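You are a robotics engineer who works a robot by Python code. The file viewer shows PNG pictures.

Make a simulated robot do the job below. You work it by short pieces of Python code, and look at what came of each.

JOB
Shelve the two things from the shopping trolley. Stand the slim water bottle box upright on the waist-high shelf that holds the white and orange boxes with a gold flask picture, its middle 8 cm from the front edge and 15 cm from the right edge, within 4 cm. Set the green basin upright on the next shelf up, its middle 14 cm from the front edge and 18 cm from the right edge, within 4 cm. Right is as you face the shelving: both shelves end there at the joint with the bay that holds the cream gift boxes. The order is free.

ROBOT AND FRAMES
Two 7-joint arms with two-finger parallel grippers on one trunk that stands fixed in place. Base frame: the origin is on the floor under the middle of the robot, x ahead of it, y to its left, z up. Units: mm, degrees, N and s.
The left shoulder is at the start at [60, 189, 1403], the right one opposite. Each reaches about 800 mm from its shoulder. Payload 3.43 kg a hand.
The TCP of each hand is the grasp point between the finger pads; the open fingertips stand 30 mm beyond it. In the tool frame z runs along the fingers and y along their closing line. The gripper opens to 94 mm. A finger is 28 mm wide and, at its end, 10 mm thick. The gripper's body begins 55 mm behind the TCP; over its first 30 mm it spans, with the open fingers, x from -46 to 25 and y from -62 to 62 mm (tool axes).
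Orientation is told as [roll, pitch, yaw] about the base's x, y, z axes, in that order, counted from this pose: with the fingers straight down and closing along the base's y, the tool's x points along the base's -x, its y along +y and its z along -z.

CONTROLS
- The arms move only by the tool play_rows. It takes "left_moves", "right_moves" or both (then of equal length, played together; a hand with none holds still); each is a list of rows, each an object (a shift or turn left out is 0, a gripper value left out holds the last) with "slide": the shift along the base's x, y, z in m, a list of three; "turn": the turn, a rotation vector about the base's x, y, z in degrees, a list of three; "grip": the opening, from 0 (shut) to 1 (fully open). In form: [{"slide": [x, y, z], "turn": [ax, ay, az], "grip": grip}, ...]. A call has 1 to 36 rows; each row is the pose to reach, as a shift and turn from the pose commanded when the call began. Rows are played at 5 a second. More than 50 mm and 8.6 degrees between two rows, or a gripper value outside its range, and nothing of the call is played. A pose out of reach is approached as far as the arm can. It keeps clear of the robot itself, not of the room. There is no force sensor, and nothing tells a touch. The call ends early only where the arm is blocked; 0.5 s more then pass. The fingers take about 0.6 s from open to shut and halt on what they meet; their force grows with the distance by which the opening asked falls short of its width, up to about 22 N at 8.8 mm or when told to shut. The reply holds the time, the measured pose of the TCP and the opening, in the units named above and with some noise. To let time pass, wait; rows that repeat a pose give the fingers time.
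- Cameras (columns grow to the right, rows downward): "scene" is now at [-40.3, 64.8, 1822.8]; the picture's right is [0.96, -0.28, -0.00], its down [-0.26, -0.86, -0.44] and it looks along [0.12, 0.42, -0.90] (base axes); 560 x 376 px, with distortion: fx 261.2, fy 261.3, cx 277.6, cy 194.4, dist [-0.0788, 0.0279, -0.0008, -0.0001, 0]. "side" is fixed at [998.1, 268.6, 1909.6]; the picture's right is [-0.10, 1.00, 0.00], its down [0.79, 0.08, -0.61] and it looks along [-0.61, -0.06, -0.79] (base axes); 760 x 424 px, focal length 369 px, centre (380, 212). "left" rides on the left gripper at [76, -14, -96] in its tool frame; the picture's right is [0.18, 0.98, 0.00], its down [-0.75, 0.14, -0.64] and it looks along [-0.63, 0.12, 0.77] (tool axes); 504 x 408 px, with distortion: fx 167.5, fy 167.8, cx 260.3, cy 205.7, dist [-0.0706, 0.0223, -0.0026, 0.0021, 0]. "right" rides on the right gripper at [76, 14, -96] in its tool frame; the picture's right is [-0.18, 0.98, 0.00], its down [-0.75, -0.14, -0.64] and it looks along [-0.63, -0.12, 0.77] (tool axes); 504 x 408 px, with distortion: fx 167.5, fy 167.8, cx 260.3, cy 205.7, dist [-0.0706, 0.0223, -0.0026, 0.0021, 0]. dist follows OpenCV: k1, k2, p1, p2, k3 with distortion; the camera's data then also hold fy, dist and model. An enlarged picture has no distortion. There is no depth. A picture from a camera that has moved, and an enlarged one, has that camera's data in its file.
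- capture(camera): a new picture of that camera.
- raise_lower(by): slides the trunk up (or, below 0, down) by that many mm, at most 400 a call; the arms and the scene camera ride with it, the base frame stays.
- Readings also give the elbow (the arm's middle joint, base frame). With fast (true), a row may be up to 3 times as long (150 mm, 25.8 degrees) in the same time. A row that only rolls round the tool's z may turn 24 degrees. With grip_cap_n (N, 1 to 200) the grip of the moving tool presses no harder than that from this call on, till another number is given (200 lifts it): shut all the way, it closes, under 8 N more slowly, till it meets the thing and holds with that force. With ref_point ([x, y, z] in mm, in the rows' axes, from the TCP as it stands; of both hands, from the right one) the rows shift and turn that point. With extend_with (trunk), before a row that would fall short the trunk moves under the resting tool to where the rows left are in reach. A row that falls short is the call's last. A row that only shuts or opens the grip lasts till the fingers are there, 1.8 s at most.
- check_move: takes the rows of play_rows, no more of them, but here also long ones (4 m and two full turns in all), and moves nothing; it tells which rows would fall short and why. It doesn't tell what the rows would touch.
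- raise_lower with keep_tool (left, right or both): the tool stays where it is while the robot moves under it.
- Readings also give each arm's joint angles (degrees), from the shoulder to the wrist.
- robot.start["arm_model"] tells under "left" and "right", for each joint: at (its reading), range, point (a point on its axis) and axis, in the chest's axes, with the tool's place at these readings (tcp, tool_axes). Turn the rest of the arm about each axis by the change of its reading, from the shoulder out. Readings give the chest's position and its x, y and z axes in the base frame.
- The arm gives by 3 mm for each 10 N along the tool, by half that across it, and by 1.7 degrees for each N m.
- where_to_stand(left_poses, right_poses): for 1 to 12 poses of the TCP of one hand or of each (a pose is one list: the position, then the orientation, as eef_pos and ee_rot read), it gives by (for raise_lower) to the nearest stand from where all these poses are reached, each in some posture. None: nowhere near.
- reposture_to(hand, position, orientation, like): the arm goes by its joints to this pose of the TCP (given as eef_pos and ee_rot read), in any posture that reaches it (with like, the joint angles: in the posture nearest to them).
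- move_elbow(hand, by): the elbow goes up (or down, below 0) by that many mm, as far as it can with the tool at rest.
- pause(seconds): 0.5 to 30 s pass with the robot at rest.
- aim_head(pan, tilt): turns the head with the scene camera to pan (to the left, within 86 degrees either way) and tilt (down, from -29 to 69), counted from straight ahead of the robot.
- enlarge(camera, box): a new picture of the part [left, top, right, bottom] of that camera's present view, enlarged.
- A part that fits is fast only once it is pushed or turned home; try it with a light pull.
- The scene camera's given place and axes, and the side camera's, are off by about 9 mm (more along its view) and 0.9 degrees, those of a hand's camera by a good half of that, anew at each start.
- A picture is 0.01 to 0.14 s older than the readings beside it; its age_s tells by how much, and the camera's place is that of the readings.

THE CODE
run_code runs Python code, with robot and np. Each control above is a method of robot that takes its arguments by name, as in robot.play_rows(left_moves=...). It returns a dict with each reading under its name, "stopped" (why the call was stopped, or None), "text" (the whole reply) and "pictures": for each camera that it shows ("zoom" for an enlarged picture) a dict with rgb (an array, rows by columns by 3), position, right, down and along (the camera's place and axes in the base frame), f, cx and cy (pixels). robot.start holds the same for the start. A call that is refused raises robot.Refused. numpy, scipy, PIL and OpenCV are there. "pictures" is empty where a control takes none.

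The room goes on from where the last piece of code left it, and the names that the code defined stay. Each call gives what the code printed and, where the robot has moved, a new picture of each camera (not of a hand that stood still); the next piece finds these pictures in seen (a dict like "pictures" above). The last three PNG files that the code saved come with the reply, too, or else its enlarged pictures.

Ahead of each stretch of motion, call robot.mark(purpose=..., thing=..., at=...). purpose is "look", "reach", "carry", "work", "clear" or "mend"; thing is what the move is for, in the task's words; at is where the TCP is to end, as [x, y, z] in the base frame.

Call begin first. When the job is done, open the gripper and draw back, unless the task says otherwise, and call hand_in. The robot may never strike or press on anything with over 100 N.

Request:
begin()

```text
The code runs in /workdir/runs/start0.
time_s: 0.0
left_eef_pos: [255.8, 324.3, 1370.9]
left_ee_rot: [0.0, -0.1, 0.0]
left_finger_gap: 94.1
left_joint angles: [34.8, -5.6, 1.3, 133.9, 0.0, 50.3, -34.8]
left_elbow: [65.6, 194.1, 1721.4]
right_eef_pos: [314.0, -253.0, 1369.4]
right_ee_rot: [0.0, 0.0, 0.0]
right_finger_gap: 94.0
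right_joint angles: [14.3, -0.1, -0.8, 130.6, 0.0, 50.3, -14.3]
right_elbow: [90.7, -197.4, 1721.3]
trunk travel left (down, up): [-975.0, 15.0]
chest position: [0.2, -0.3, 1402.9]
chest axes: [[1.0, 0.0, -0.0004], [0.0, 1.0, -0.0001], [0.0004, 0.0001, 1.0]]
head pan, tilt: [73.5, 64.2]
at 0 s; pictures: scene, right, left, side
```

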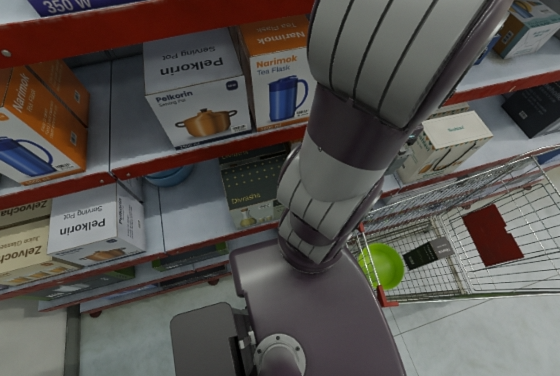

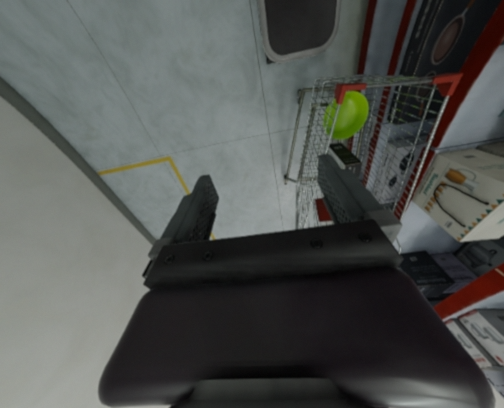

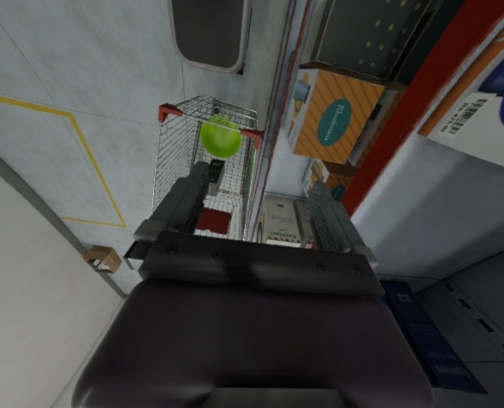

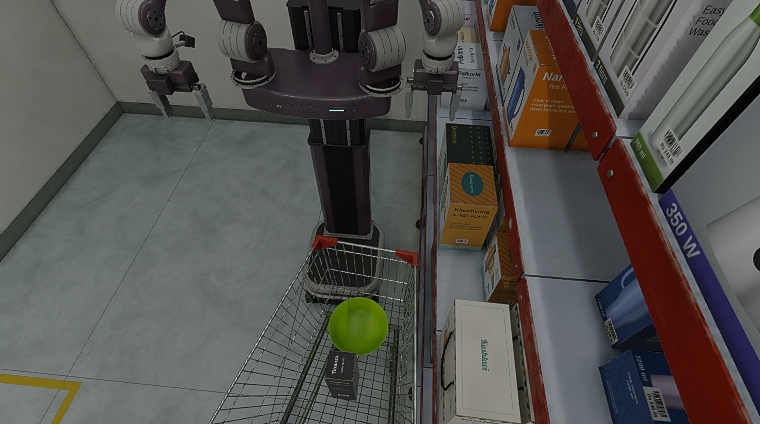

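```python
import json
print(robot.start.keys())
for k,v in robot.start.items():
    if k not in('pictures',): print(k, v)
for k,v in robot.start['pictures'].items():
    print(k,{a:b for a,b in v.items() if a!='rgb'})
from PIL import Image
r=robot.enlarge(camera='side',box=[280,270,440,420])
print({a:b for a,b in r['pictures']['zoom'].items() if a!='rgb'}, r['pictures']['zoom']['rgb'].shape)
r=robot.enlarge(camera='side',box=[400,0,760,424])
r=robot.enlarge(camera='scene',box=[340,180,560,330])
```

```text
dict_keys(['stopped', 'text', 'time_s', 'left_eef_pos', 'left_ee_rot', 'left_finger_gap', 'left_joint angles', 'left_elbow', 'right_eef_pos', 'right_ee_rot', 'right_finger_gap', 'right_joint angles', 'right_elbow', 'trunk travel left (down, up)', 'chest position', 'chest axes', 'head pan, tilt', 'pictures', 'arm_model'])
stopped None
text time_s: 0.0
left_eef_pos: [255.8, 324.3, 1370.9]
left_ee_rot: [0.0, -0.1, 0.0]
left_finger_gap: 94.1
left_joint angles: [34.8, -5.6, 1.3, 133.9, 0.0, 50.3, -34.8]
left_elbow: [65.6, 194.1, 1721.4]
right_eef_pos: [314.0, -253.0, 1369.4]
right_ee_rot: [0.0, 0.0, 0.0]
right_finger_gap: 94.0
right_joint angles: [14.3, -0.1, -0.8, 130.6, 0.0, 50.3, -14.3]
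right_elbow: [90.7, -197.4, 1721.3]
trunk travel left (down, up): [-975.0, 15.0]
chest position: [0.2, -0.3, 1402.9]
chest axes: [[1.0, 0.0, -0.0004], [0.0, 1.0, -0.0001], [0.0004, 0.0001, 1.0]]
head pan, tilt: [73.5, 64.2]
time_s 0.0
left_eef_pos [255.8, 324.3, 1370.9]
left_ee_rot [0.0, -0.1, 0.0]
left_finger_gap 94.1
left_joint angles [34.8, -5.6, 1.3, 133.9, 0.0, 50.3, -34.8]
left_elbow [65.6, 194.1, 1721.4]
right_eef_pos [314.0, -253.0, 1369.4]
right_ee_rot [0.0, 0.0, 0.0]
right_finger_gap 94.0
right_joint angles [14.3, -0.1, -0.8, 130.6, 0.0, 50.3, -14.3]
right_elbow [90.7, -197.4, 1721.3]
trunk travel left (down, up) [-975.0, 15.0]
chest position [0.2, -0.3, 1402.9]
chest axes [[1.0, 0.0, -0.0004], [0.0, 1.0, -0.0001], [0.0004, 0.0001, 1.0]]
head pan, tilt [73.5, 64.2]
arm_model {'left': {'at': [34.77, -5.55, 1.3, 133.94, -0.01, 50.31, -34.77], 'range': [[-129.0, 129.0], [-18.0, 155.0], [-26.0, 95.0], [2.0, 147.0], [-164.0, 164.0], [-115.0, 55.0], [-172.0, 172.0]], 'point': [[59.5, 188.6, -99.6], [59.5, 188.6, 0.4], [46.8, 179.9, 158.5], [65.5, 192.8, 319.4], [138.4, 243.4, 290.8], [254.7, 324.2, 173.4], [254.7, 324.2, 103.4]], 'axis': [[-0.0004, -0.0001, 1.0], [-0.5702, 0.8215, -0.0001], [-0.5702, 0.8215, -0.0001], [-0.5702, 0.8215, -0.0001], [-0.6324, -0.4389, 0.6382], [-0.5702, 0.8215, 0.0], [-0.0005, -0.0003, 1.0]], 'slides': [False, False, False, False, False, False, False], 'tcp': [254.8, 324.3, -31.6], 'tool_axes': [[-1.0, 0.0001, -0.0005], [0.0001, 1.0, 0.0003], [0.0005, 0.0003, -1.0]]}, 'right': {'at': [14.32, -0.13, -0.85, 130.63, -0.02, 50.32, -14.3], 'range': [[-129.0, 129.0], [-18.0, 155.0], [-26.0, 95.0], [2.0, 147.0], [-164.0, 164.0], [-115.0, 55.0], [-172.0, 172.0]], 'point': [[59.5, -189.0, -99.6], [59.5, -189.0, 0.4], [59.1, -189.0, 159.2], [90.0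, -196.9, 318.5], [176.0, -218.8, 290.0], [313.2, -253.8, 172.7], [313.3, -253.8, 102.7]], 'axis': [[0.0004, 0.0001, -1.0], [0.2473, 0.9689, 0.0002], [0.2473, 0.9689, 0.0002], [0.2473, 0.9689, 0.0002], [0.7463, -0.1903, -0.6379], [0.247, 0.969, -0.0001], [0.0008, -0.0003, -1.0]], 'slides': [False, False, False, False, False, False, False], 'tcp': [313.4, -253.9, -32.3], 'tool_axes': [[-1.0, 0.0001, -0.0008], [0.0001, 1.0, -0.0003], [0.0008, -0.0003, -1.0]]}}
scene {'position': array([ -40.3,   64.8, 1822.8]), 'right': array([ 9.589e-01, -2.836e-01, -3.000e-04]), 'down': array([-0.2554, -0.8632, -0.4355]), 'along': array([ 0.1232,  0.4177, -0.9002]), 'f': 261.2, 'cx': 277.6, 'cy': 194.4, 'fy': 261.3, 'dist': array([-0.0788,  0.0279, -0.0008, -0.0001,  0.    ]), 'model': 'radial', 'age_s': 0.089}
right {'position': array([ 237.1, -238.4, 1465.6]), 'right': array([ 0.1835,  0.983 , -0.0012]), 'down': array([ 0.7537, -0.1399,  0.6422]), 'along': array([ 0.631 , -0.1188, -0.7666]), 'f': 167.5, 'cx': 260.3, 'cy': 205.7, 'fy': 167.8, 'dist': array([-0.0706,  0.0223, -0.0026,  0.0021,  0.    ]), 'model': 'radial', 'age_s': 0.096}
left {'position': array([ 179.5,  311. , 1465.3]), 'right': array([-1.836e-01,  9.830e-01, -2.000e-04]), 'down': array([0.7548, 0.141 , 0.6406]), 'along': array([ 0.6297,  0.1175, -0.7679]), 'f': 167.5, 'cx': 260.3, 'cy': 205.7, 'fy': 167.8, 'dist': array([-0.0706,  0.0223, -0.0026,  0.0021,  0.    ]), 'model': 'radial', 'age_s': 0.096}
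side {'position': array([ 998.1,  268.6, 1909.6]), 'right': array([-0.0991,  0.9951,  0.    ]), 'down': array([ 0.7853,  0.0782, -0.6142]), 'along': array([-0.6112, -0.0609, -0.7892]), 'f': 368.6, 'cx': 380.0, 'cy': 212.0, 'age_s': 0.089}
{'position': array([ 998.1,  268.6, 1909.6]), 'right': array([-0.0991,  0.9951,  0.    ]), 'down': array([ 0.7853,  0.0782, -0.6142]), 'along': array([-0.6112, -0.0609, -0.7892]), 'f': 1041.8, 'cx': 436.5, 'cy': -163.9, 'age_s': 0.089} (424, 760, 3)
at 0 s; pictures: 002_zoom.png, 003_zoom.png, 004_zoom.png
```

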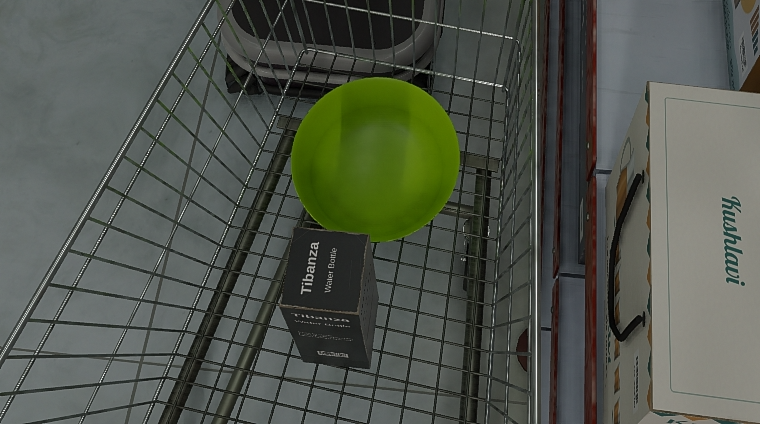

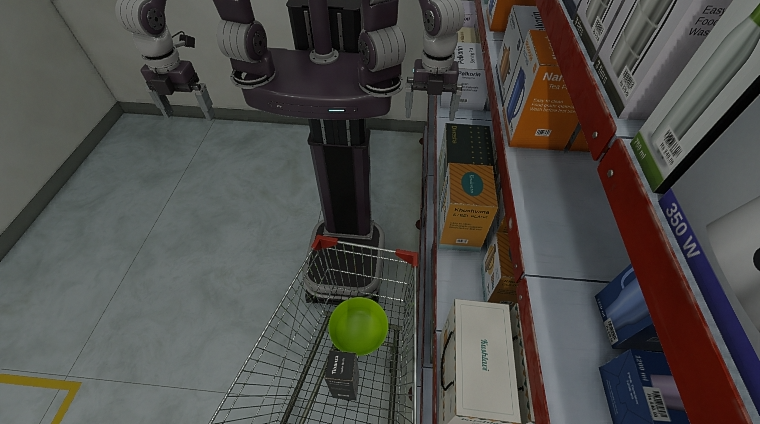

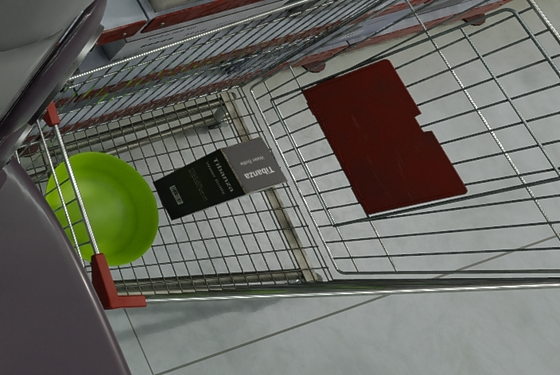

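```python
import cv2
from scipy.spatial.transform import Rotation as Rot
Z={}
def zoom(name,cam,box):
    r=robot.enlarge(camera=cam,box=box); Z[name]=r['pictures']['zoom']; return Z[name]
def ray(p,u,v):
    if 'dist' in p and p.get('dist') is not None:
        K=np.array([[p['f'],0,p['cx']],[0,p.get('fy',p['f']),p['cy']],[0,0,1]])
        x,y=cv2.undistortPointsIter(np.array([[[u,v]]],float),K,np.array(p['dist'],float),None,None,(3,100,1e-9))[0,0]
    else:
        x=(u-p['cx'])/p['f']; y=(v-p['cy'])/p.get('fy',p['f'])
    d=x*np.array(p['right'])+y*np.array(p['down'])+np.array(p['along'])
    return np.array(p['position'],float),d/np.linalg.norm(d)
def proj(p,P):
    d=np.array(P,float)-p['position']
    c=np.array([d@p['right'],d@p['down'],d@p['along']])
    x,y=c[0]/c[2],c[1]/c[2]
    if p.get('dist') is not None:
        k1,k2,p1,p2,k3=p['dist']; r2=x*x+y*y; s=1+k1*r2+k2*r2*r2+k3*r2**3
        x,y=x*s+2*p1*x*y+p2*(r2+2*x*x), y*s+p1*(r2+2*y*y)+2*p2*x*y
    return np.array([p['f']*x+p['cx'],p.get('fy',p['f'])*y+p['cy']])
def onplane(p,u,v,ax,val):
    o,d=ray(p,u,v); return o+d*(val-o[ax])/d[ax]
def tri(*obs):
    A=np.zeros((3,3));b=np.zeros(3);R=[]
    for p,u,v in obs:
        o,d=ray(p,u,v);M=np.eye(3)-np.outer(d,d);A+=M;b+=M@o;R.append((o,M))
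    P=np.linalg.solve(A,b)
    return P.round(1),[round(float(np.linalg.norm(M@(P-o))),1) for o,M in R]
np.set_printoptions(suppress=True,precision=3,linewidth=160)
S0=robot.start['pictures']
zoom('s1','side',[410,100,680,250])
zoom('s2','side',[410,220,700,424])
zoom('s3','scene',[340,0,560,200])
```

```text
at 0 s; pictures: 005_zoom.png, 006_zoom.png, 007_zoom.png
```

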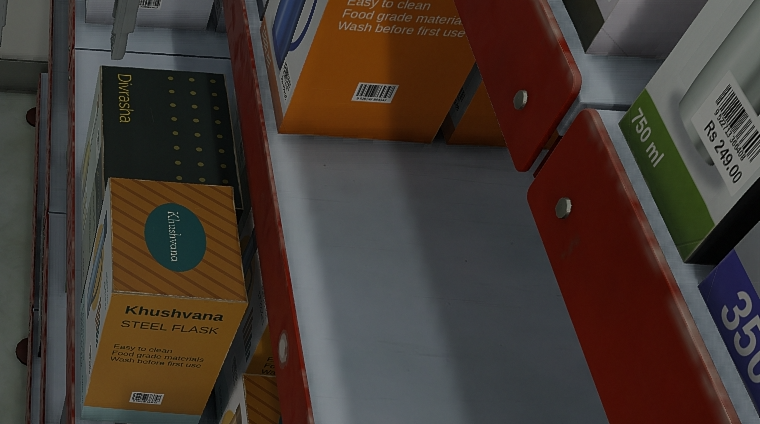

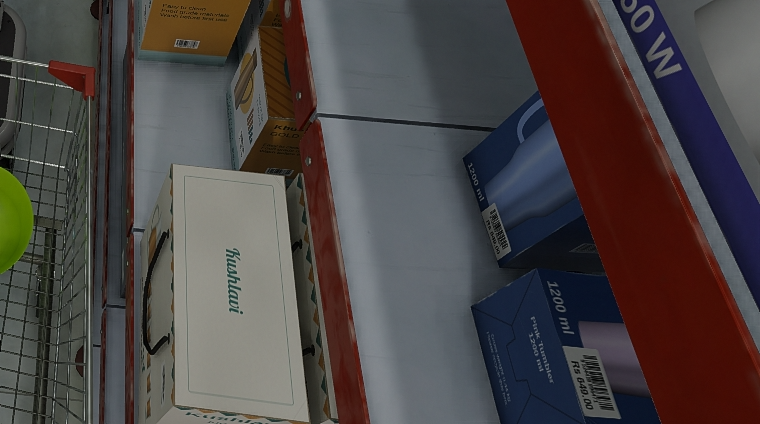

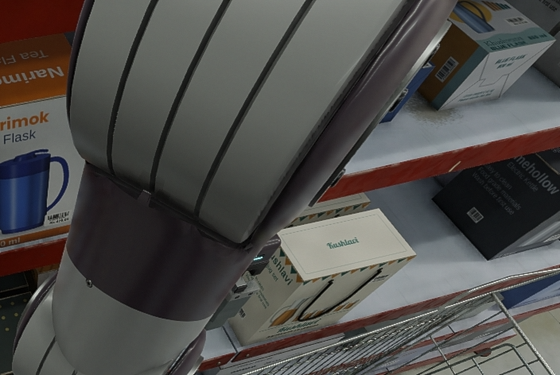

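```python
zoom('l1','left',[140,80,300,240])
zoom('l2','left',[240,0,504,260])
zoom('r1','right',[280,50,504,280])
```

```text
at 0 s; pictures: 008_zoom.png, 009_zoom.png, 010_zoom.png
```

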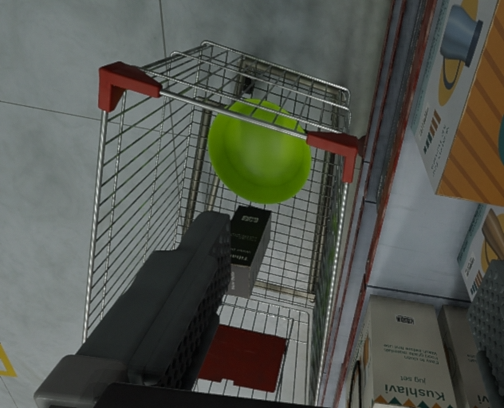

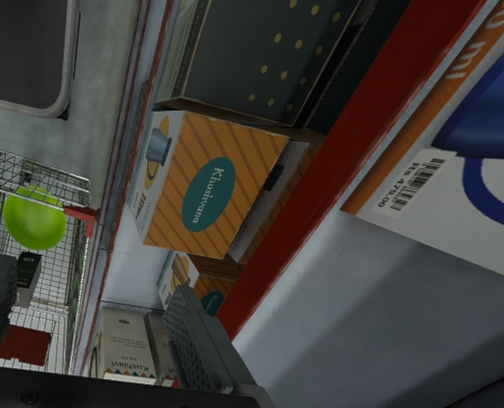

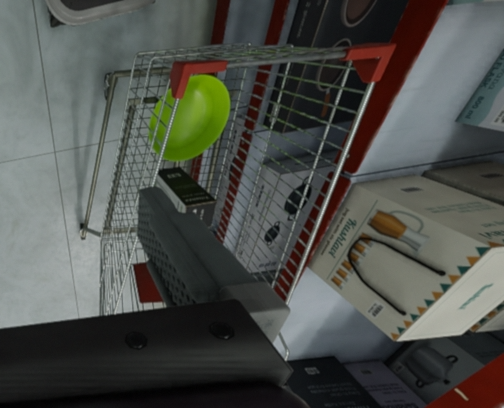

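```python
zoom('a1','side',[400,290,520,360])
zoom('a2','left',[225,165,305,225])
zoom('a3','right',[400,110,480,175])
```

```text
at 0 s; pictures: 011_zoom.png, 012_zoom.png, 013_zoom.png
```

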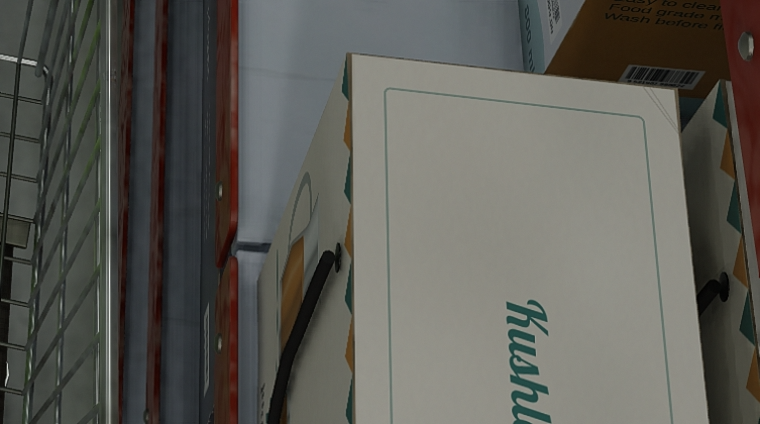

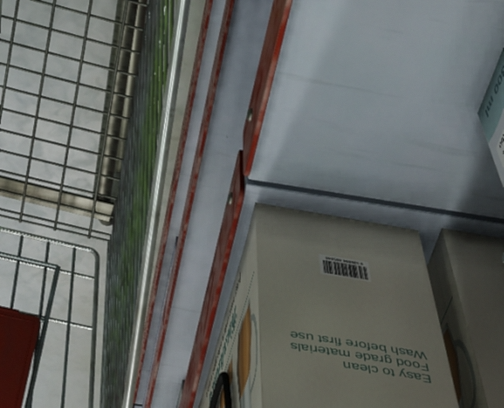

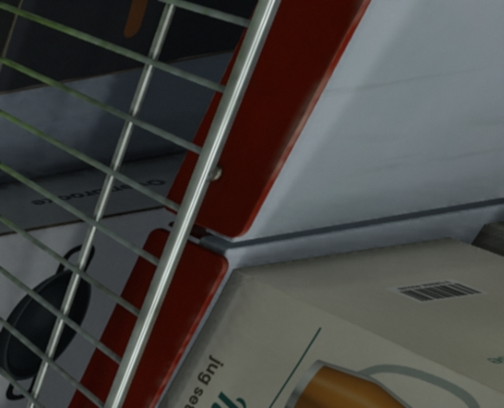

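```python
zoom('a4','scene',[370,140,470,210])
zoom('a5','side',[490,235,620,310])
zoom('a6','scene',[430,50,560,140])
```

```text
at 0 s; pictures: 014_zoom.png, 015_zoom.png, 016_zoom.png
```

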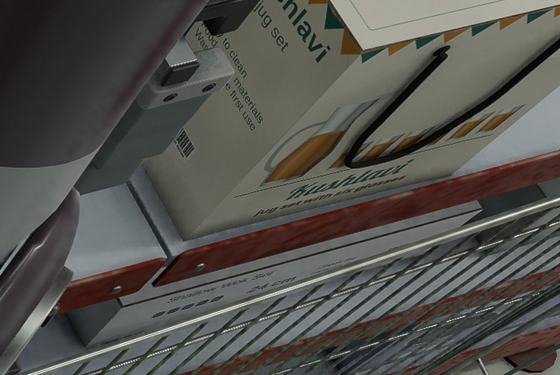

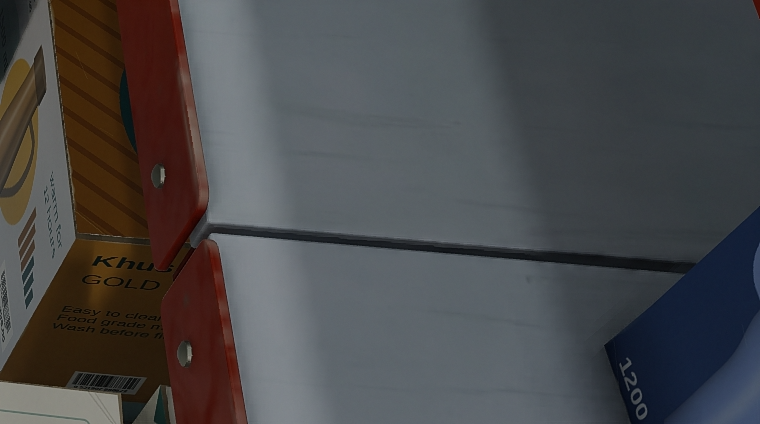

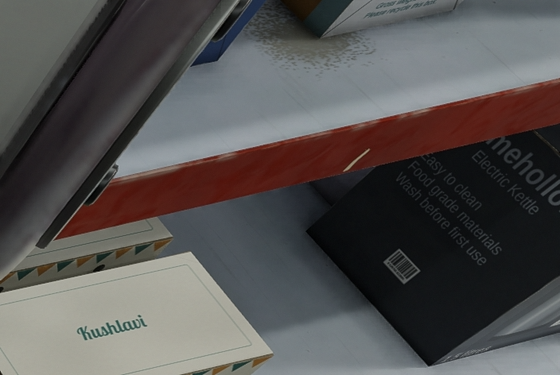

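```python
obs=[(Z['a1'],237,246),(Z['a2'],246,181),(Z['a3'],230,245),(Z['a4'],169,256)]
print('lower joint front',tri(*obs))
import itertools
for c in itertools.combinations(range(4),2): print(c,tri(*[obs[i] for i in c]))
# rivet left of joint
obs=[(Z['a1'],220,192),(Z['a2'],249,117),(Z['a3'],216,174),(Z['a4'],116,290)]
print('rivet',tri(*obs))
# cream box top corner near robot
print('cream top corner',tri((Z['a1'],349,54),(Z['a4'],362,50)))
# trolley corners
zoom('b1','side',[300,225,430,300])
zoom('b2','side',[315,335,385,405])
zoom('b3','scene',[395,225,465,280])
```

```text
lower joint front (array([598.5, 398.2, 847.4]), [4.9, 8.5, 7.7, 6.7])
(0, 1) (array([597.1, 399.8, 851.8]), [6.2, 6.2])
(0, 2) (array([594.2, 394.5, 842.3]), [0.2, 0.2])
(0, 3) (array([599.7, 393.9, 858. ]), [1.2, 1.2])
(1, 2) (array([605.6, 408.3, 831.6]), [4.6, 4.6])
(1, 3) (array([635.6, 414.5, 799.7]), [2.2, 2.2])
(2, 3) (array([601.5, 398.2, 843. ]), [6.7, 6.7])
rivet (array([561.4, 392.8, 820.4]), [4.9, 9.3, 6.7, 5.3])
cream top corner (array([ 618.6,  404.8, 1115.2]), [0.4, 0.4])
at 0 s; pictures: 017_zoom.png, 018_zoom.png, 019_zoom.png
```

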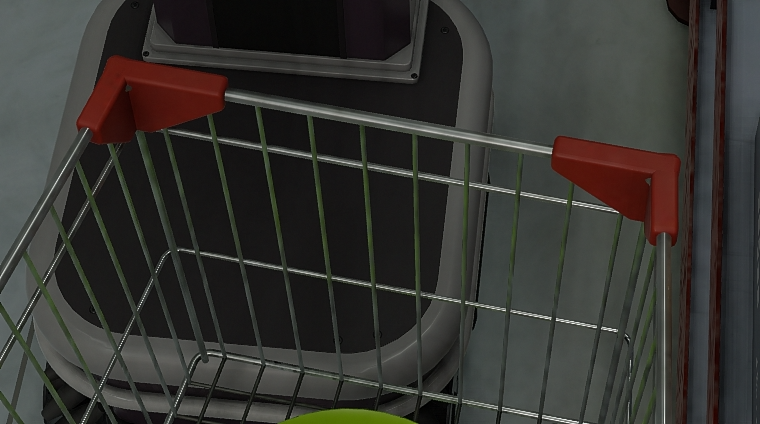

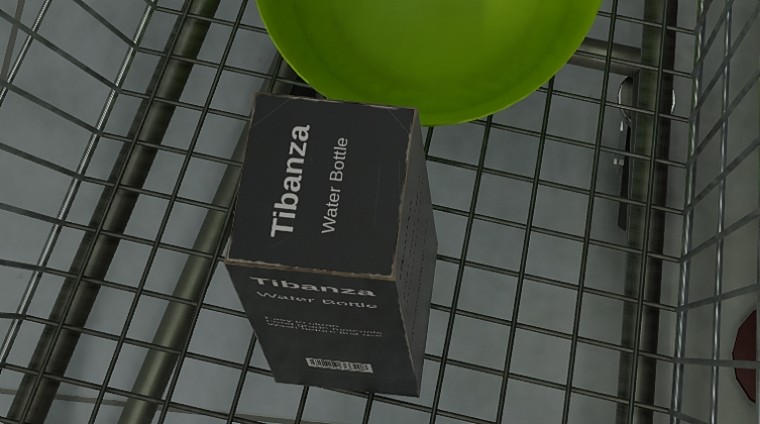

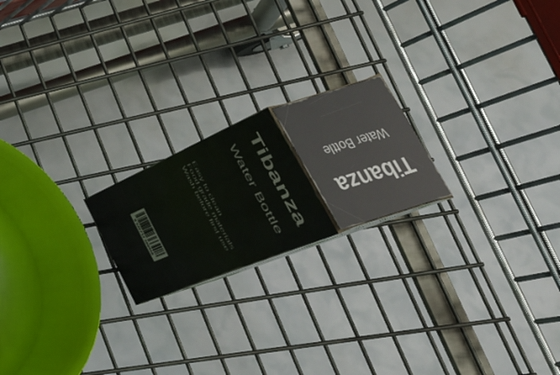

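```python
box={'A':((256,94),(338,231)),'B':((418,108),(270,107)),'C':((394,279),(380,76)),'D':((226,261),(453,198)),'Bb':((437,247),(85,198))}
for k,(a,b) in box.items(): print(k,tri((Z['b2'],*a),(Z['b3'],*b)))
zoom('c1','side',[315,290,405,362])
zoom('c2','scene',[345,230,425,300])
zoom('c3','left',[185,105,260,200])
```

```text
A (array([658.6,  80.7, 765. ]), [0.4, 0.4])
B (array([658.2, 162.4, 767.5]), [0.2, 0.2])
C (array([738.1, 161.2, 765.7]), [0.9, 0.9])
D (array([738.1,  79.5, 765.5]), [1.0, 1.0])
Bb (array([657.4, 161.9, 501.4]), [1.7, 1.7])
at 0 s; pictures: 020_zoom.png, 021_zoom.png, 022_zoom.png
```

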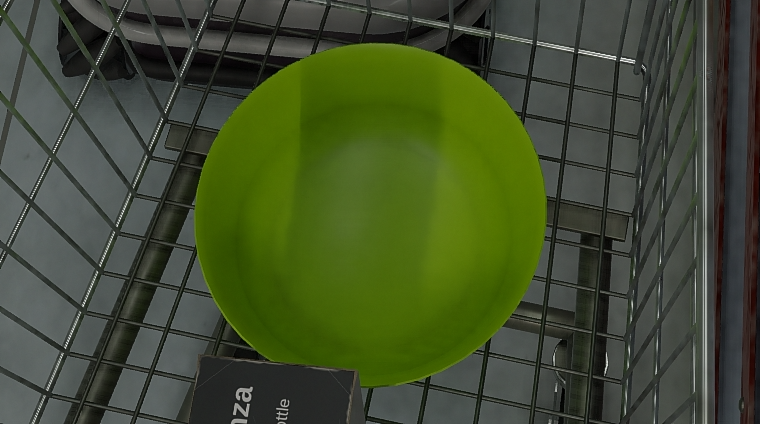

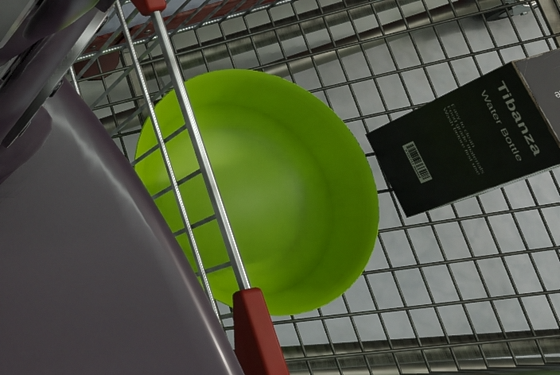

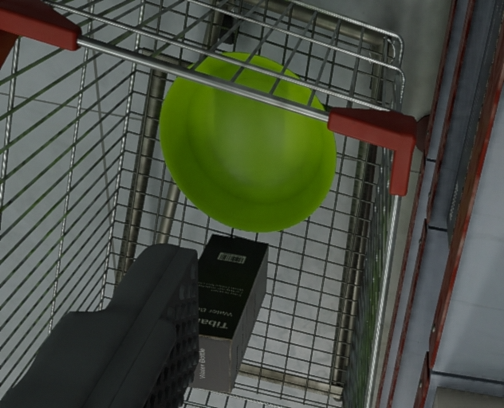

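```python
zoom('c4','right',[305,75,385,175])
from scipy.optimize import least_squares
def green(p):
    h=cv2.cvtColor(p['rgb'],cv2.COLOR_RGB2HSV)
    m=((h[...,0]>28)&(h[...,0]<55)&(h[...,1]>130)&(h[...,2]>45)).astype(np.uint8)
    m=cv2.morphologyEx(m,cv2.MORPH_OPEN,np.ones((5,5),np.uint8))
    return m
def outline(p):
    m=green(p); cs,_=cv2.findContours(m,cv2.RETR_EXTERNAL,cv2.CHAIN_APPROX_NONE)
    cs=[c for c in cs if cv2.contourArea(c)>150]
    pts=np.vstack(cs)[:,0]
    hull=cv2.convexHull(pts)[:,0]
    return hull
H={k:outline(Z[k]) for k in ['c1','c2','c3','c4']}
def res(x,keys):
    r=[]
    for k in keys:
        for u,v in H[k]:
            P=onplane(Z[k],u,v,2,x[2]); r.append(np.hypot(P[0]-x[0],P[1]-x[1])-x[3])
    return np.array(r)
for keys in (['c1','c2'],['c1','c3'],['c1','c2','c3'],['c1','c2','c3','c4']):
    s=least_squares(res,[500,160,600,110],args=(keys,),loss='soft_l1',f_scale=1.0); print(keys,s.x,np.median(abs(s.fun)))
```

```text
['c1', 'c2'] [498.454 139.289 570.725 111.162] 1.285153439241526
['c1', 'c3'] [497.883 138.525 568.071 111.493] 0.7970211819800284
['c1', 'c2', 'c3'] [498.26  142.166 570.904 110.92 ] 2.221971647046331
['c1', 'c2', 'c3', 'c4'] [497.178 140.204 567.237 111.216] 2.3467544423632702
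at 0 s; pictures: 023_zoom.png
```

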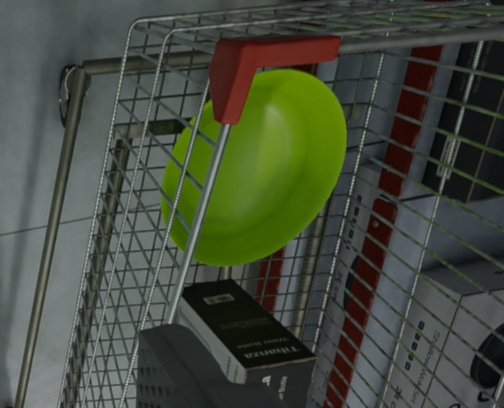

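```python
print('trolley L corner',tri((Z['b1'],110,57),(Z['l1'],99,66),(Z['r1'],173,62)))
print('trolley R corner',tri((Z['b1'],680,156),(Z['l1'],363,137),(Z['r1'],395,43)))
print('L cap end on front rail',tri((Z['b1'],226,95),(Z['c3'],79,38),(Z['c2'],247,290),(Z['c4'],338,45)))
print('R cap end on front rail',tri((Z['b1'],554,150),(Z['c3'],329,117)))
# shelves
print('Khushvana top corner',tri((Z['s1'],111,291),(Z['l2'],143,244)), tri((Z['s1'],108,180),(Z['l2'],187,111)), tri((Z['s1'],247,301),(Z['l2'],222,259)))
print('Khushvana bottom corner',tri((Z['s2'],139,59),(Z['l1'],409,122)))
print('Narimok bottom corner',tri((Z['s1'],277,133),(Z['l2'],340,210)))
zoom('d1','scene',[130,0,330,160])
zoom('d2','left',[255,120,345,220])
zoom('d3','side',[435,190,535,310])
```

```text
trolley L corner (array([314. , -12.4, 854. ]), [10.6, 15.4, 7.5])
trolley R corner (array([346.3, 338.8, 859.4]), [9.0, 11.2, 6.1])
L cap end on front rail (array([333.1,  66.7, 863.1]), [8.6, 11.8, 4.1, 3.5])
R cap end on front rail (array([354.2, 264.9, 871.9]), [8.3, 8.3])
Khushvana top corner (array([ 315.9,  405. , 1097.4]), [5.7, 5.7]) (array([ 159.9,  404.5, 1101.3]), [6.6, 6.6]) (array([ 316.2,  537.3, 1098.3]), [2.6, 2.6])
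Khushvana bottom corner (array([314.6, 404.9, 853.6]), [4.3, 4.3])
Narimok bottom corner (array([ 205.6,  543.9, 1222.4]), [0.8, 0.8])
at 0 s; pictures: 024_zoom.png, 025_zoom.png, 026_zoom.png
```

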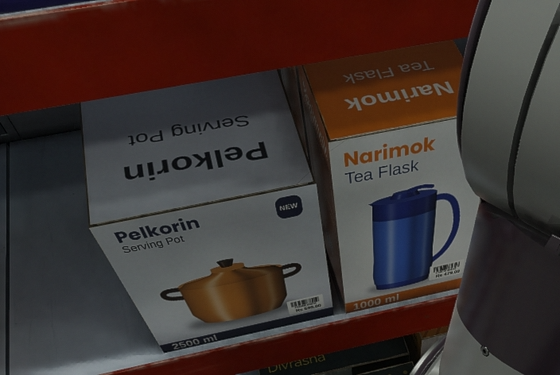

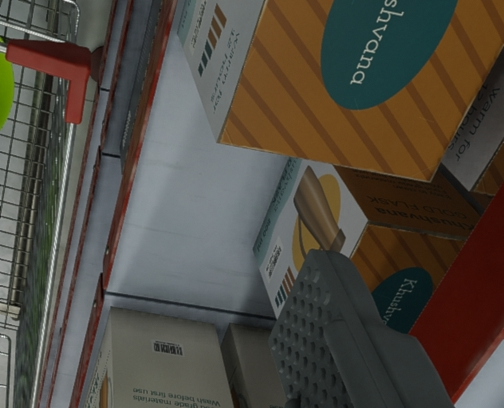

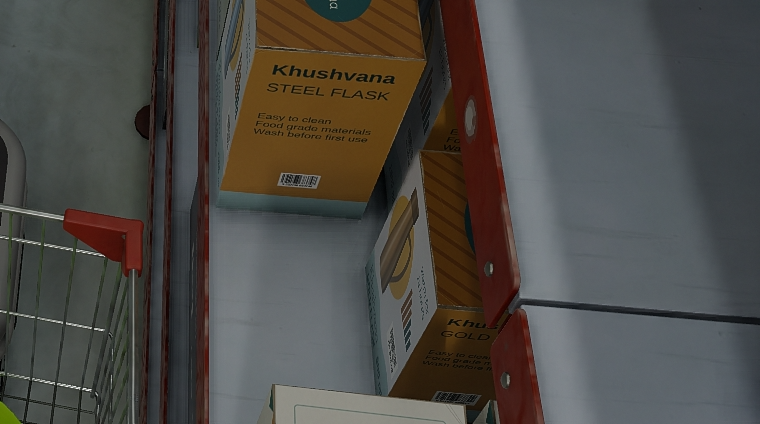

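```python
def save(name,img): Image.fromarray(img).save(name)
def enh(p,s=2,ch=1):
    im=p['rgb']; m=green(p)>0
    g=cv2.GaussianBlur(im[...,ch].astype(float),(0,0),1.2); lo,hi=np.percentile(g[m],[0.5,99.5])
    g=np.clip((g-lo)/(hi-lo),0,1)*255
    out=im.copy(); out[m]=g[m][:,None].astype(np.uint8)
    return cv2.resize(out,None,fx=s,fy=s,interpolation=cv2.INTER_CUBIC)
save('e1.png',enh(Z['c1'],1.6)); save('e2.png',enh(Z['c2'],2)); save('e3.png',enh(Z['c4'],2))
print('gold box bottom',onplane(Z['d3'],366,272,2,850),onplane(Z['d3'],378,400,2,850))
print('upper joint',onplane(Z['a5'],210,230,0,598),onplane(Z['a5'],690,268,0,598))
print('upper joint z1220',onplane(Z['a5'],210,230,2,1220),onplane(Z['a5'],690,268,2,1220))
print('upper rail', onplane(Z['s1'],228,0,2,1220),onplane(Z['s1'],312,420,2,1220))
print('lower rail', onplane(Z['d3'],209,0,2,850),onplane(Z['d3'],209,420,2,850),onplane(Z['a1'],238,420,2,850))
print('top joint', onplane(Z['s1'],582,105,0,598),onplane(Z['s1'],528,175,0,598))
```

```text
gold box bottom [371.122 537.524 850.   ] [497.203 539.251 850.   ]
upper joint [ 598.     536.04  1213.336] [ 598.     708.155 1216.092]
upper joint z1220 [ 601.83  533.48 1220.  ] [ 600.254  705.678 1220.   ]
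upper rail [ -10.243  514.789 1220.   ] [ 535.714  533.807 1220.   ]
lower rail [ 50.129 391.457 850.   ] [529.95  393.968 850.   ] [678.147 394.634 850.   ]
top joint [ 598.     538.197 1591.203] [ 598.     534.415 1546.006]
at 0 s; pictures: e1.png, e2.png, e3.png
```

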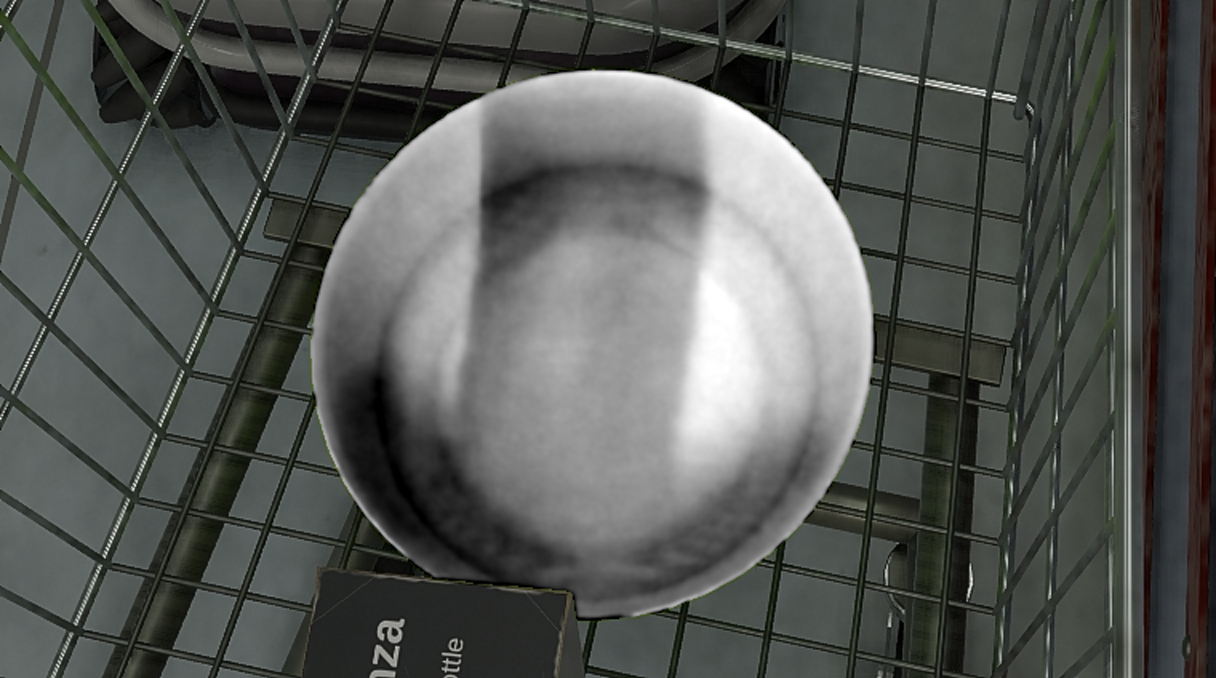

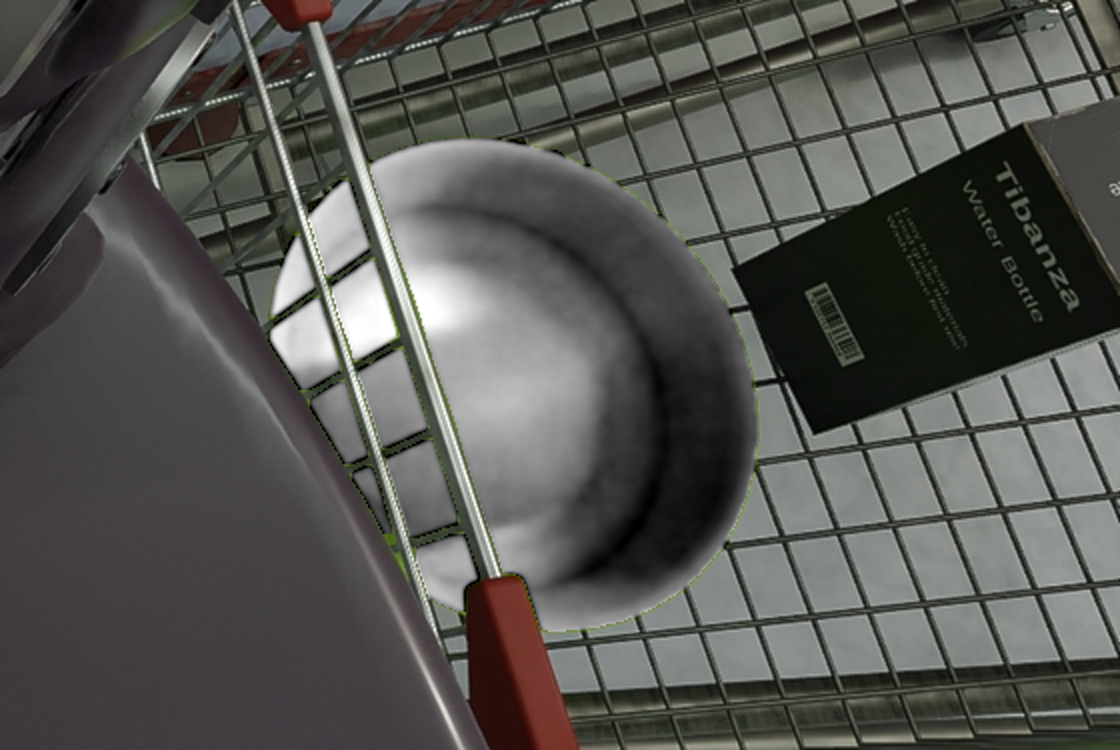

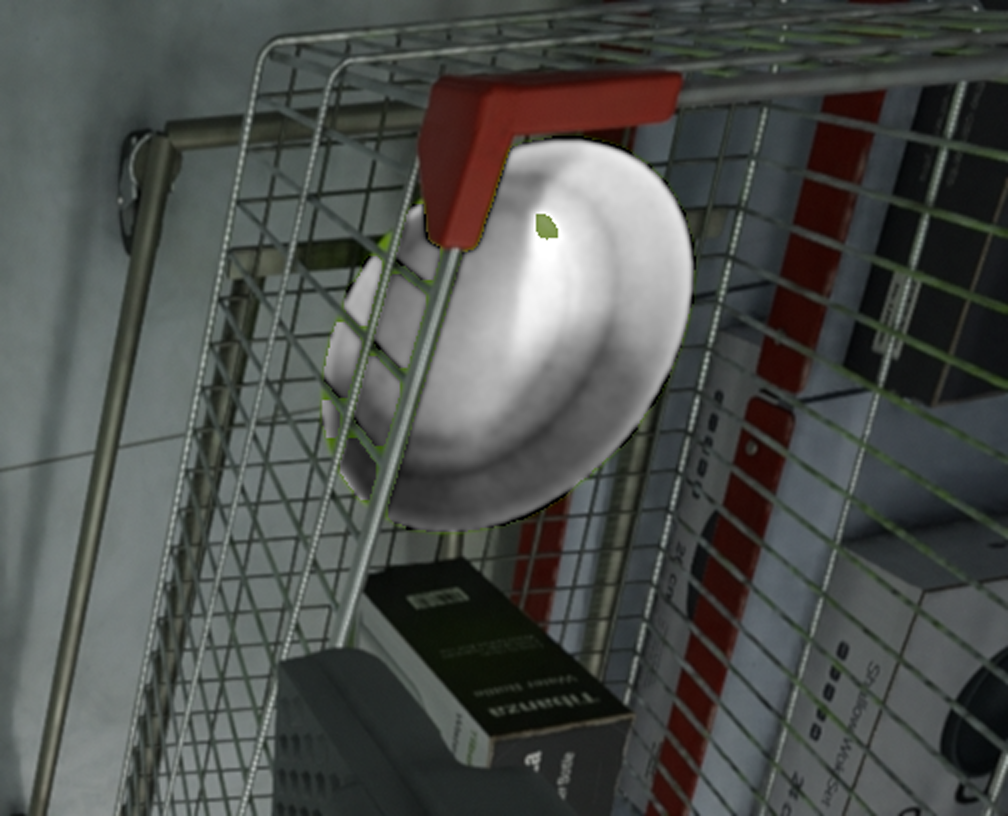

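```python
ring={'c1':np.array([(600,168),(500,193),(700,183),(380,380),(820,385),(410,480),(790,470),(400,280)])/1.6,
'c2':np.array([(430,210),(520,228),(600,285),(650,360),(660,440),(635,520),(580,575)])/2,
'c4':np.array([(570,180),(610,240),(612,310),(570,400),(500,458),(430,470)])/2}
for k in ring:
    H0=H
    s=least_squares(lambda x:[np.hypot(*(onplane(Z[k],u,v,2,570)[:2]-x[:2]))-x[2] for u,v in H[k]],[500,140,110],loss='soft_l1')
    c=s.x
    s2=least_squares(lambda x:[np.hypot(*(onplane(Z[k],u,v,2,x[0])[:2]-c[:2]))-x[1] for u,v in ring[k]],[520,90])
    print(k,c,s2.x,np.abs(s2.fun).max())
zoom('t1','side',[200,224,440,424])
zoom('t2','scene',[345,135,560,320])
zoom('t3','left',[140,85,275,260])
```

```text
c1 [498.572 137.867 111.372] [526.799  87.909] 2.7209933335837206
c2 [498.702 143.283 111.177] [516.111  89.491] 1.5669610781987728
c4 [492.681 138.737 109.285] [518.199  87.67 ] 3.742371923936048
at 0 s; pictures: 027_zoom.png, 028_zoom.png, 029_zoom.png
```

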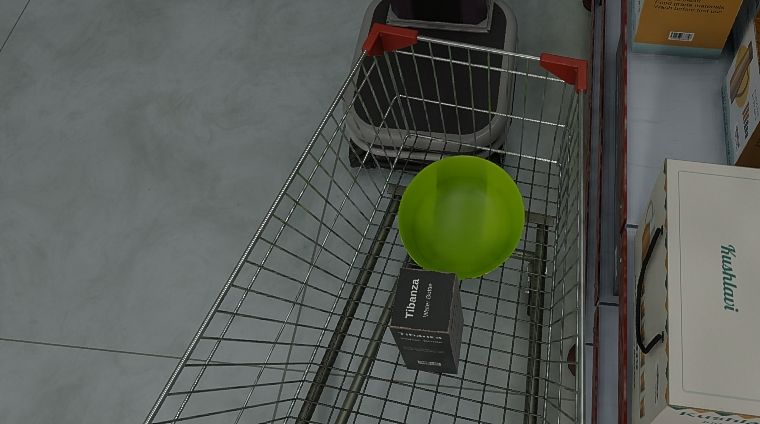

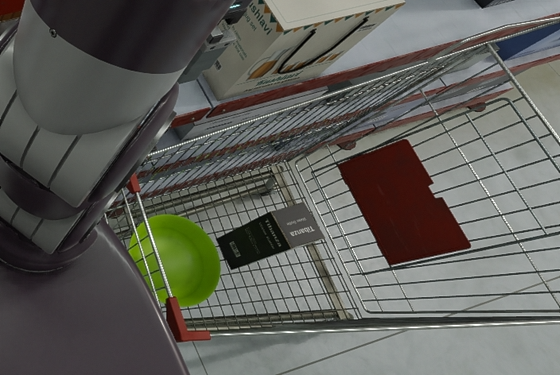

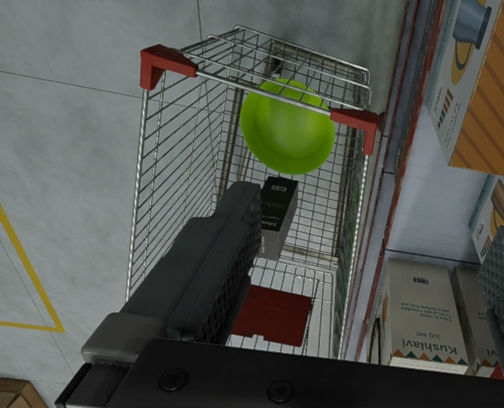

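```python
def plane(p,a,b):
    o,d1=ray(p,*a);_,d2=ray(p,*b);n=np.cross(d1,d2);n/=np.linalg.norm(n);return n,n@o
def line_at(pl,xs):
    A=np.array([n[1:] for n,c in pl])
    return np.array([[x,*np.linalg.lstsq(A,[c-n[0]*x for n,c in pl],rcond=None)[0]] for x in xs]).round(0)
print('-y rail',line_at([plane(Z['t1'],(367,52),(143,424)),plane(Z['t2'],(210,337),(560,323)),plane(Z['t3'],(146,90),(126,300))],[350,500,700,900]))
print('+y rail',line_at([plane(Z['t1'],(583,90),(585,424)),plane(Z['t2'],(140,175),(540,22)),plane(Z['r1'],(373,82),(287,300))],[350,500,700,900]))
print('floor corners', tri((Z['b1'],196,355),(Z['c4'],133,20)), onplane(Z['b1'],196,355,2,500), onplane(Z['c1'],641,68,2,500),onplane(Z['c1'],620,420,2,500),onplane(Z['c1'],25,424,2,500),onplane(Z['c1'],165,123,2,500))
M=robot.start['arm_model']['left']
q0=np.array(M['at']);PT=np.array(M['point']);AX=np.array(M['axis']);AX/=np.linalg.norm(AX,axis=1)[:,None]
RNG=np.array(M['range']);T0=np.array(M['tcp']);R0=np.array(M['tool_axes']).T
def fk(q,zs):
    R=np.eye(3);t=np.zeros(3);pts=[]
    for i in range(7):
        pts.append(R@PT[i]+t)
        Ri=Rot.from_rotvec(AX[i]*np.radians(q[i]-q0[i])).as_matrix()
        t=R@(PT[i]-Ri@PT[i])+t;R=R@Ri
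    off=np.array([0.2,-0.3,zs])
    return R@T0+t+off,R@R0,np.array(pts)+off
RD=np.diag([-1.,1,-1])
def toolR(rpy): return Rot.from_euler('xyz',rpy,degrees=True).as_matrix()@RD
def torpy(R): return Rot.from_matrix(R@RD).as_euler('xyz',degrees=True)
def ik(P,R,zs,qi,w=0.02):
    def f(q):
        p,r,_=fk(q,zs)
        return np.r_[p-P,Rot.from_matrix(r@R.T).as_rotvec()*300,w*(q-qi)]
    s=least_squares(f,np.clip(qi,RNG[:,0]+1.01,RNG[:,1]-1.01),bounds=(RNG[:,0]+1,RNG[:,1]-1))
    return s.x,np.linalg.norm(s.fun[:6])
print(fk(q0,1402.9))
for tilt in (35,40,45,50):
  for zs in (1050,1100,1150,1200):
    a=ik(np.array([698,121,735.]),toolR([0,-tilt,0]),zs,np.array([0,60,30,40,0,10,0.]))
    b=ik(np.array([448,475,1085.]),toolR([0,-tilt,90]),zs,np.array([20,0,10,110,50,45,0.]))
    print(tilt,zs,a[0].round(0),round(a[1],1),b[0].round(0),round(b[1],1))
```

```text
-y rail [[ 350.   -9.  847.]
 [ 500.  -48.  858.]
 [ 700.  -99.  872.]
 [ 900. -151.  886.]]
+y rail [[350. 308. 872.]
 [500. 316. 878.]
 [700. 327. 886.]
 [900. 338. 894.]]
floor corners (array([319.7,   5.1, 495.8]), [5.3, 5.3]) [325.388   1.937 500.   ] [356.78  304.281 500.   ] [592.576 305.005 500.   ] [631.833 -64.885 500.   ] [428.762 -15.842 500.   ]
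(array([ 255. ,  324. , 1371.3]), array([[-1.   ,  0.   ,  0.001],
       [ 0.   ,  1.   ,  0.   ],
       [-0.001,  0.   , -1.   ]]), array([[  59.7,  188.3, 1303.3],
       [  59.7,  188.3, 1403.3],
       [  47. ,  179.6, 1561.4],
       [  65.7,  192.5, 1722.3],
       [ 138.6,  243.1, 1693.7],
       [ 254.9,  323.9, 1576.3],
       [ 254.9,  323.9, 1506.3]]))
35 1050 [ -7.  67.  33.  30. -16.  15.  21.] 0.0 [ 24.  29. -12.  99. -40.  54.  86.] 11.3
35 1100 [ -7.  78.  28.  24. -17.  15.  22.] 0.0 [ 24.  18.  19.  83. -41.  53.  90.] 0.0
35 1150 [ -7.  95.  15.  20. -16.  16.  21.] 0.0 [ 24.  17.  29.  81. -45.  48.  96.] 0.0
35 1200 [ -7. 120. -12.  20. -13.  18.  19.] 9.0 [ 24.  17.  40.  75. -49.  44. 102.] 0.0
40 1050 [ -8.  63.  48.  18. -23.  13.  28.] 0.0 [ 22.  29. -12. 101. -46.  54.  93.] 8.6
40 1100 [ -8.  76.  42.  11. -23.  12.  28.] 0.0 [ 22.  15.  24.  82. -49.  53.  97.] 0.0
40 1150 [ -8.  92.  28.   8. -23.  13.  28.] 0.0 [ 22.  15.  35.  78. -52.  49. 103.] 0.0
40 1200 [  -8.  120.  -12.   21.  156.  -12. -151.] 2.7 [ 22.  15.  46.  72. -56.  46. 109.] 0.0
45 1050 [ -8.  70.  16.  57.  33. -10. -27.] 0.0 [ 21.  29. -12. 103. -54.  54. 100.] 8.3
45 1100 [ -8.  80.  15.  49.  32. -10. -26.] 0.0 [ 20.  13.  30.  81. -55.  54. 103.] 0.0
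45 1150 [ -8.  94.   7.  42.  35. -10. -29.] 0.1 [ 20.  12.  41.  76. -59.  51. 109.] 0.0
45 1200 [ -8. 117. -11.  30.  82.  -6. -76.] 0.8 [ 20.  13.  52.  69. -63.  48. 115.] 0.0
50 1050 [ -8.  66.  29.  49.  24. -15. -18.] 0.0 [ 19.  29. -12. 106. -61.  54. 107.] 11.0
50 1100 [ -8.  77.  26.  42.  23. -16. -17.] 0.0 [ 18.  19.  18.  91. -64.  54. 113.] 0.0
50 1150 [ -8.  91.  18.  35.  25. -15. -19.] 0.0 [ 18.  11.  45.  74. -65.  53. 115.] 0.0
50 1200 [ -8. 114.  -3.  28.  36. -10. -30.] 0.1 [ 18.  12.  55.  68. -69.  51. 121.] 0.0
at 0 s; pictures: none, as the robot has not moved
```

```python
zoom('g1','side',[360,0,520,130])
zoom('g2','side',[90,0,290,130])
zoom('g3','side',[200,0,470,160])
for P in ([255.8,324.3-52,1340.9],[255.8,324.3+52,1340.9]): print(proj(Z['g1'],P))
for P in ([314,-253-52,1339.4],[314,-253+52,1339.4]): print(proj(Z['g2'],P))
```

```text
[287.211 380.521]
[426.791 389.235]
[330.14  382.757]
[464.145 391.48 ]
at 0 s; pictures: 030_zoom.png, 031_zoom.png, 032_zoom.png
```

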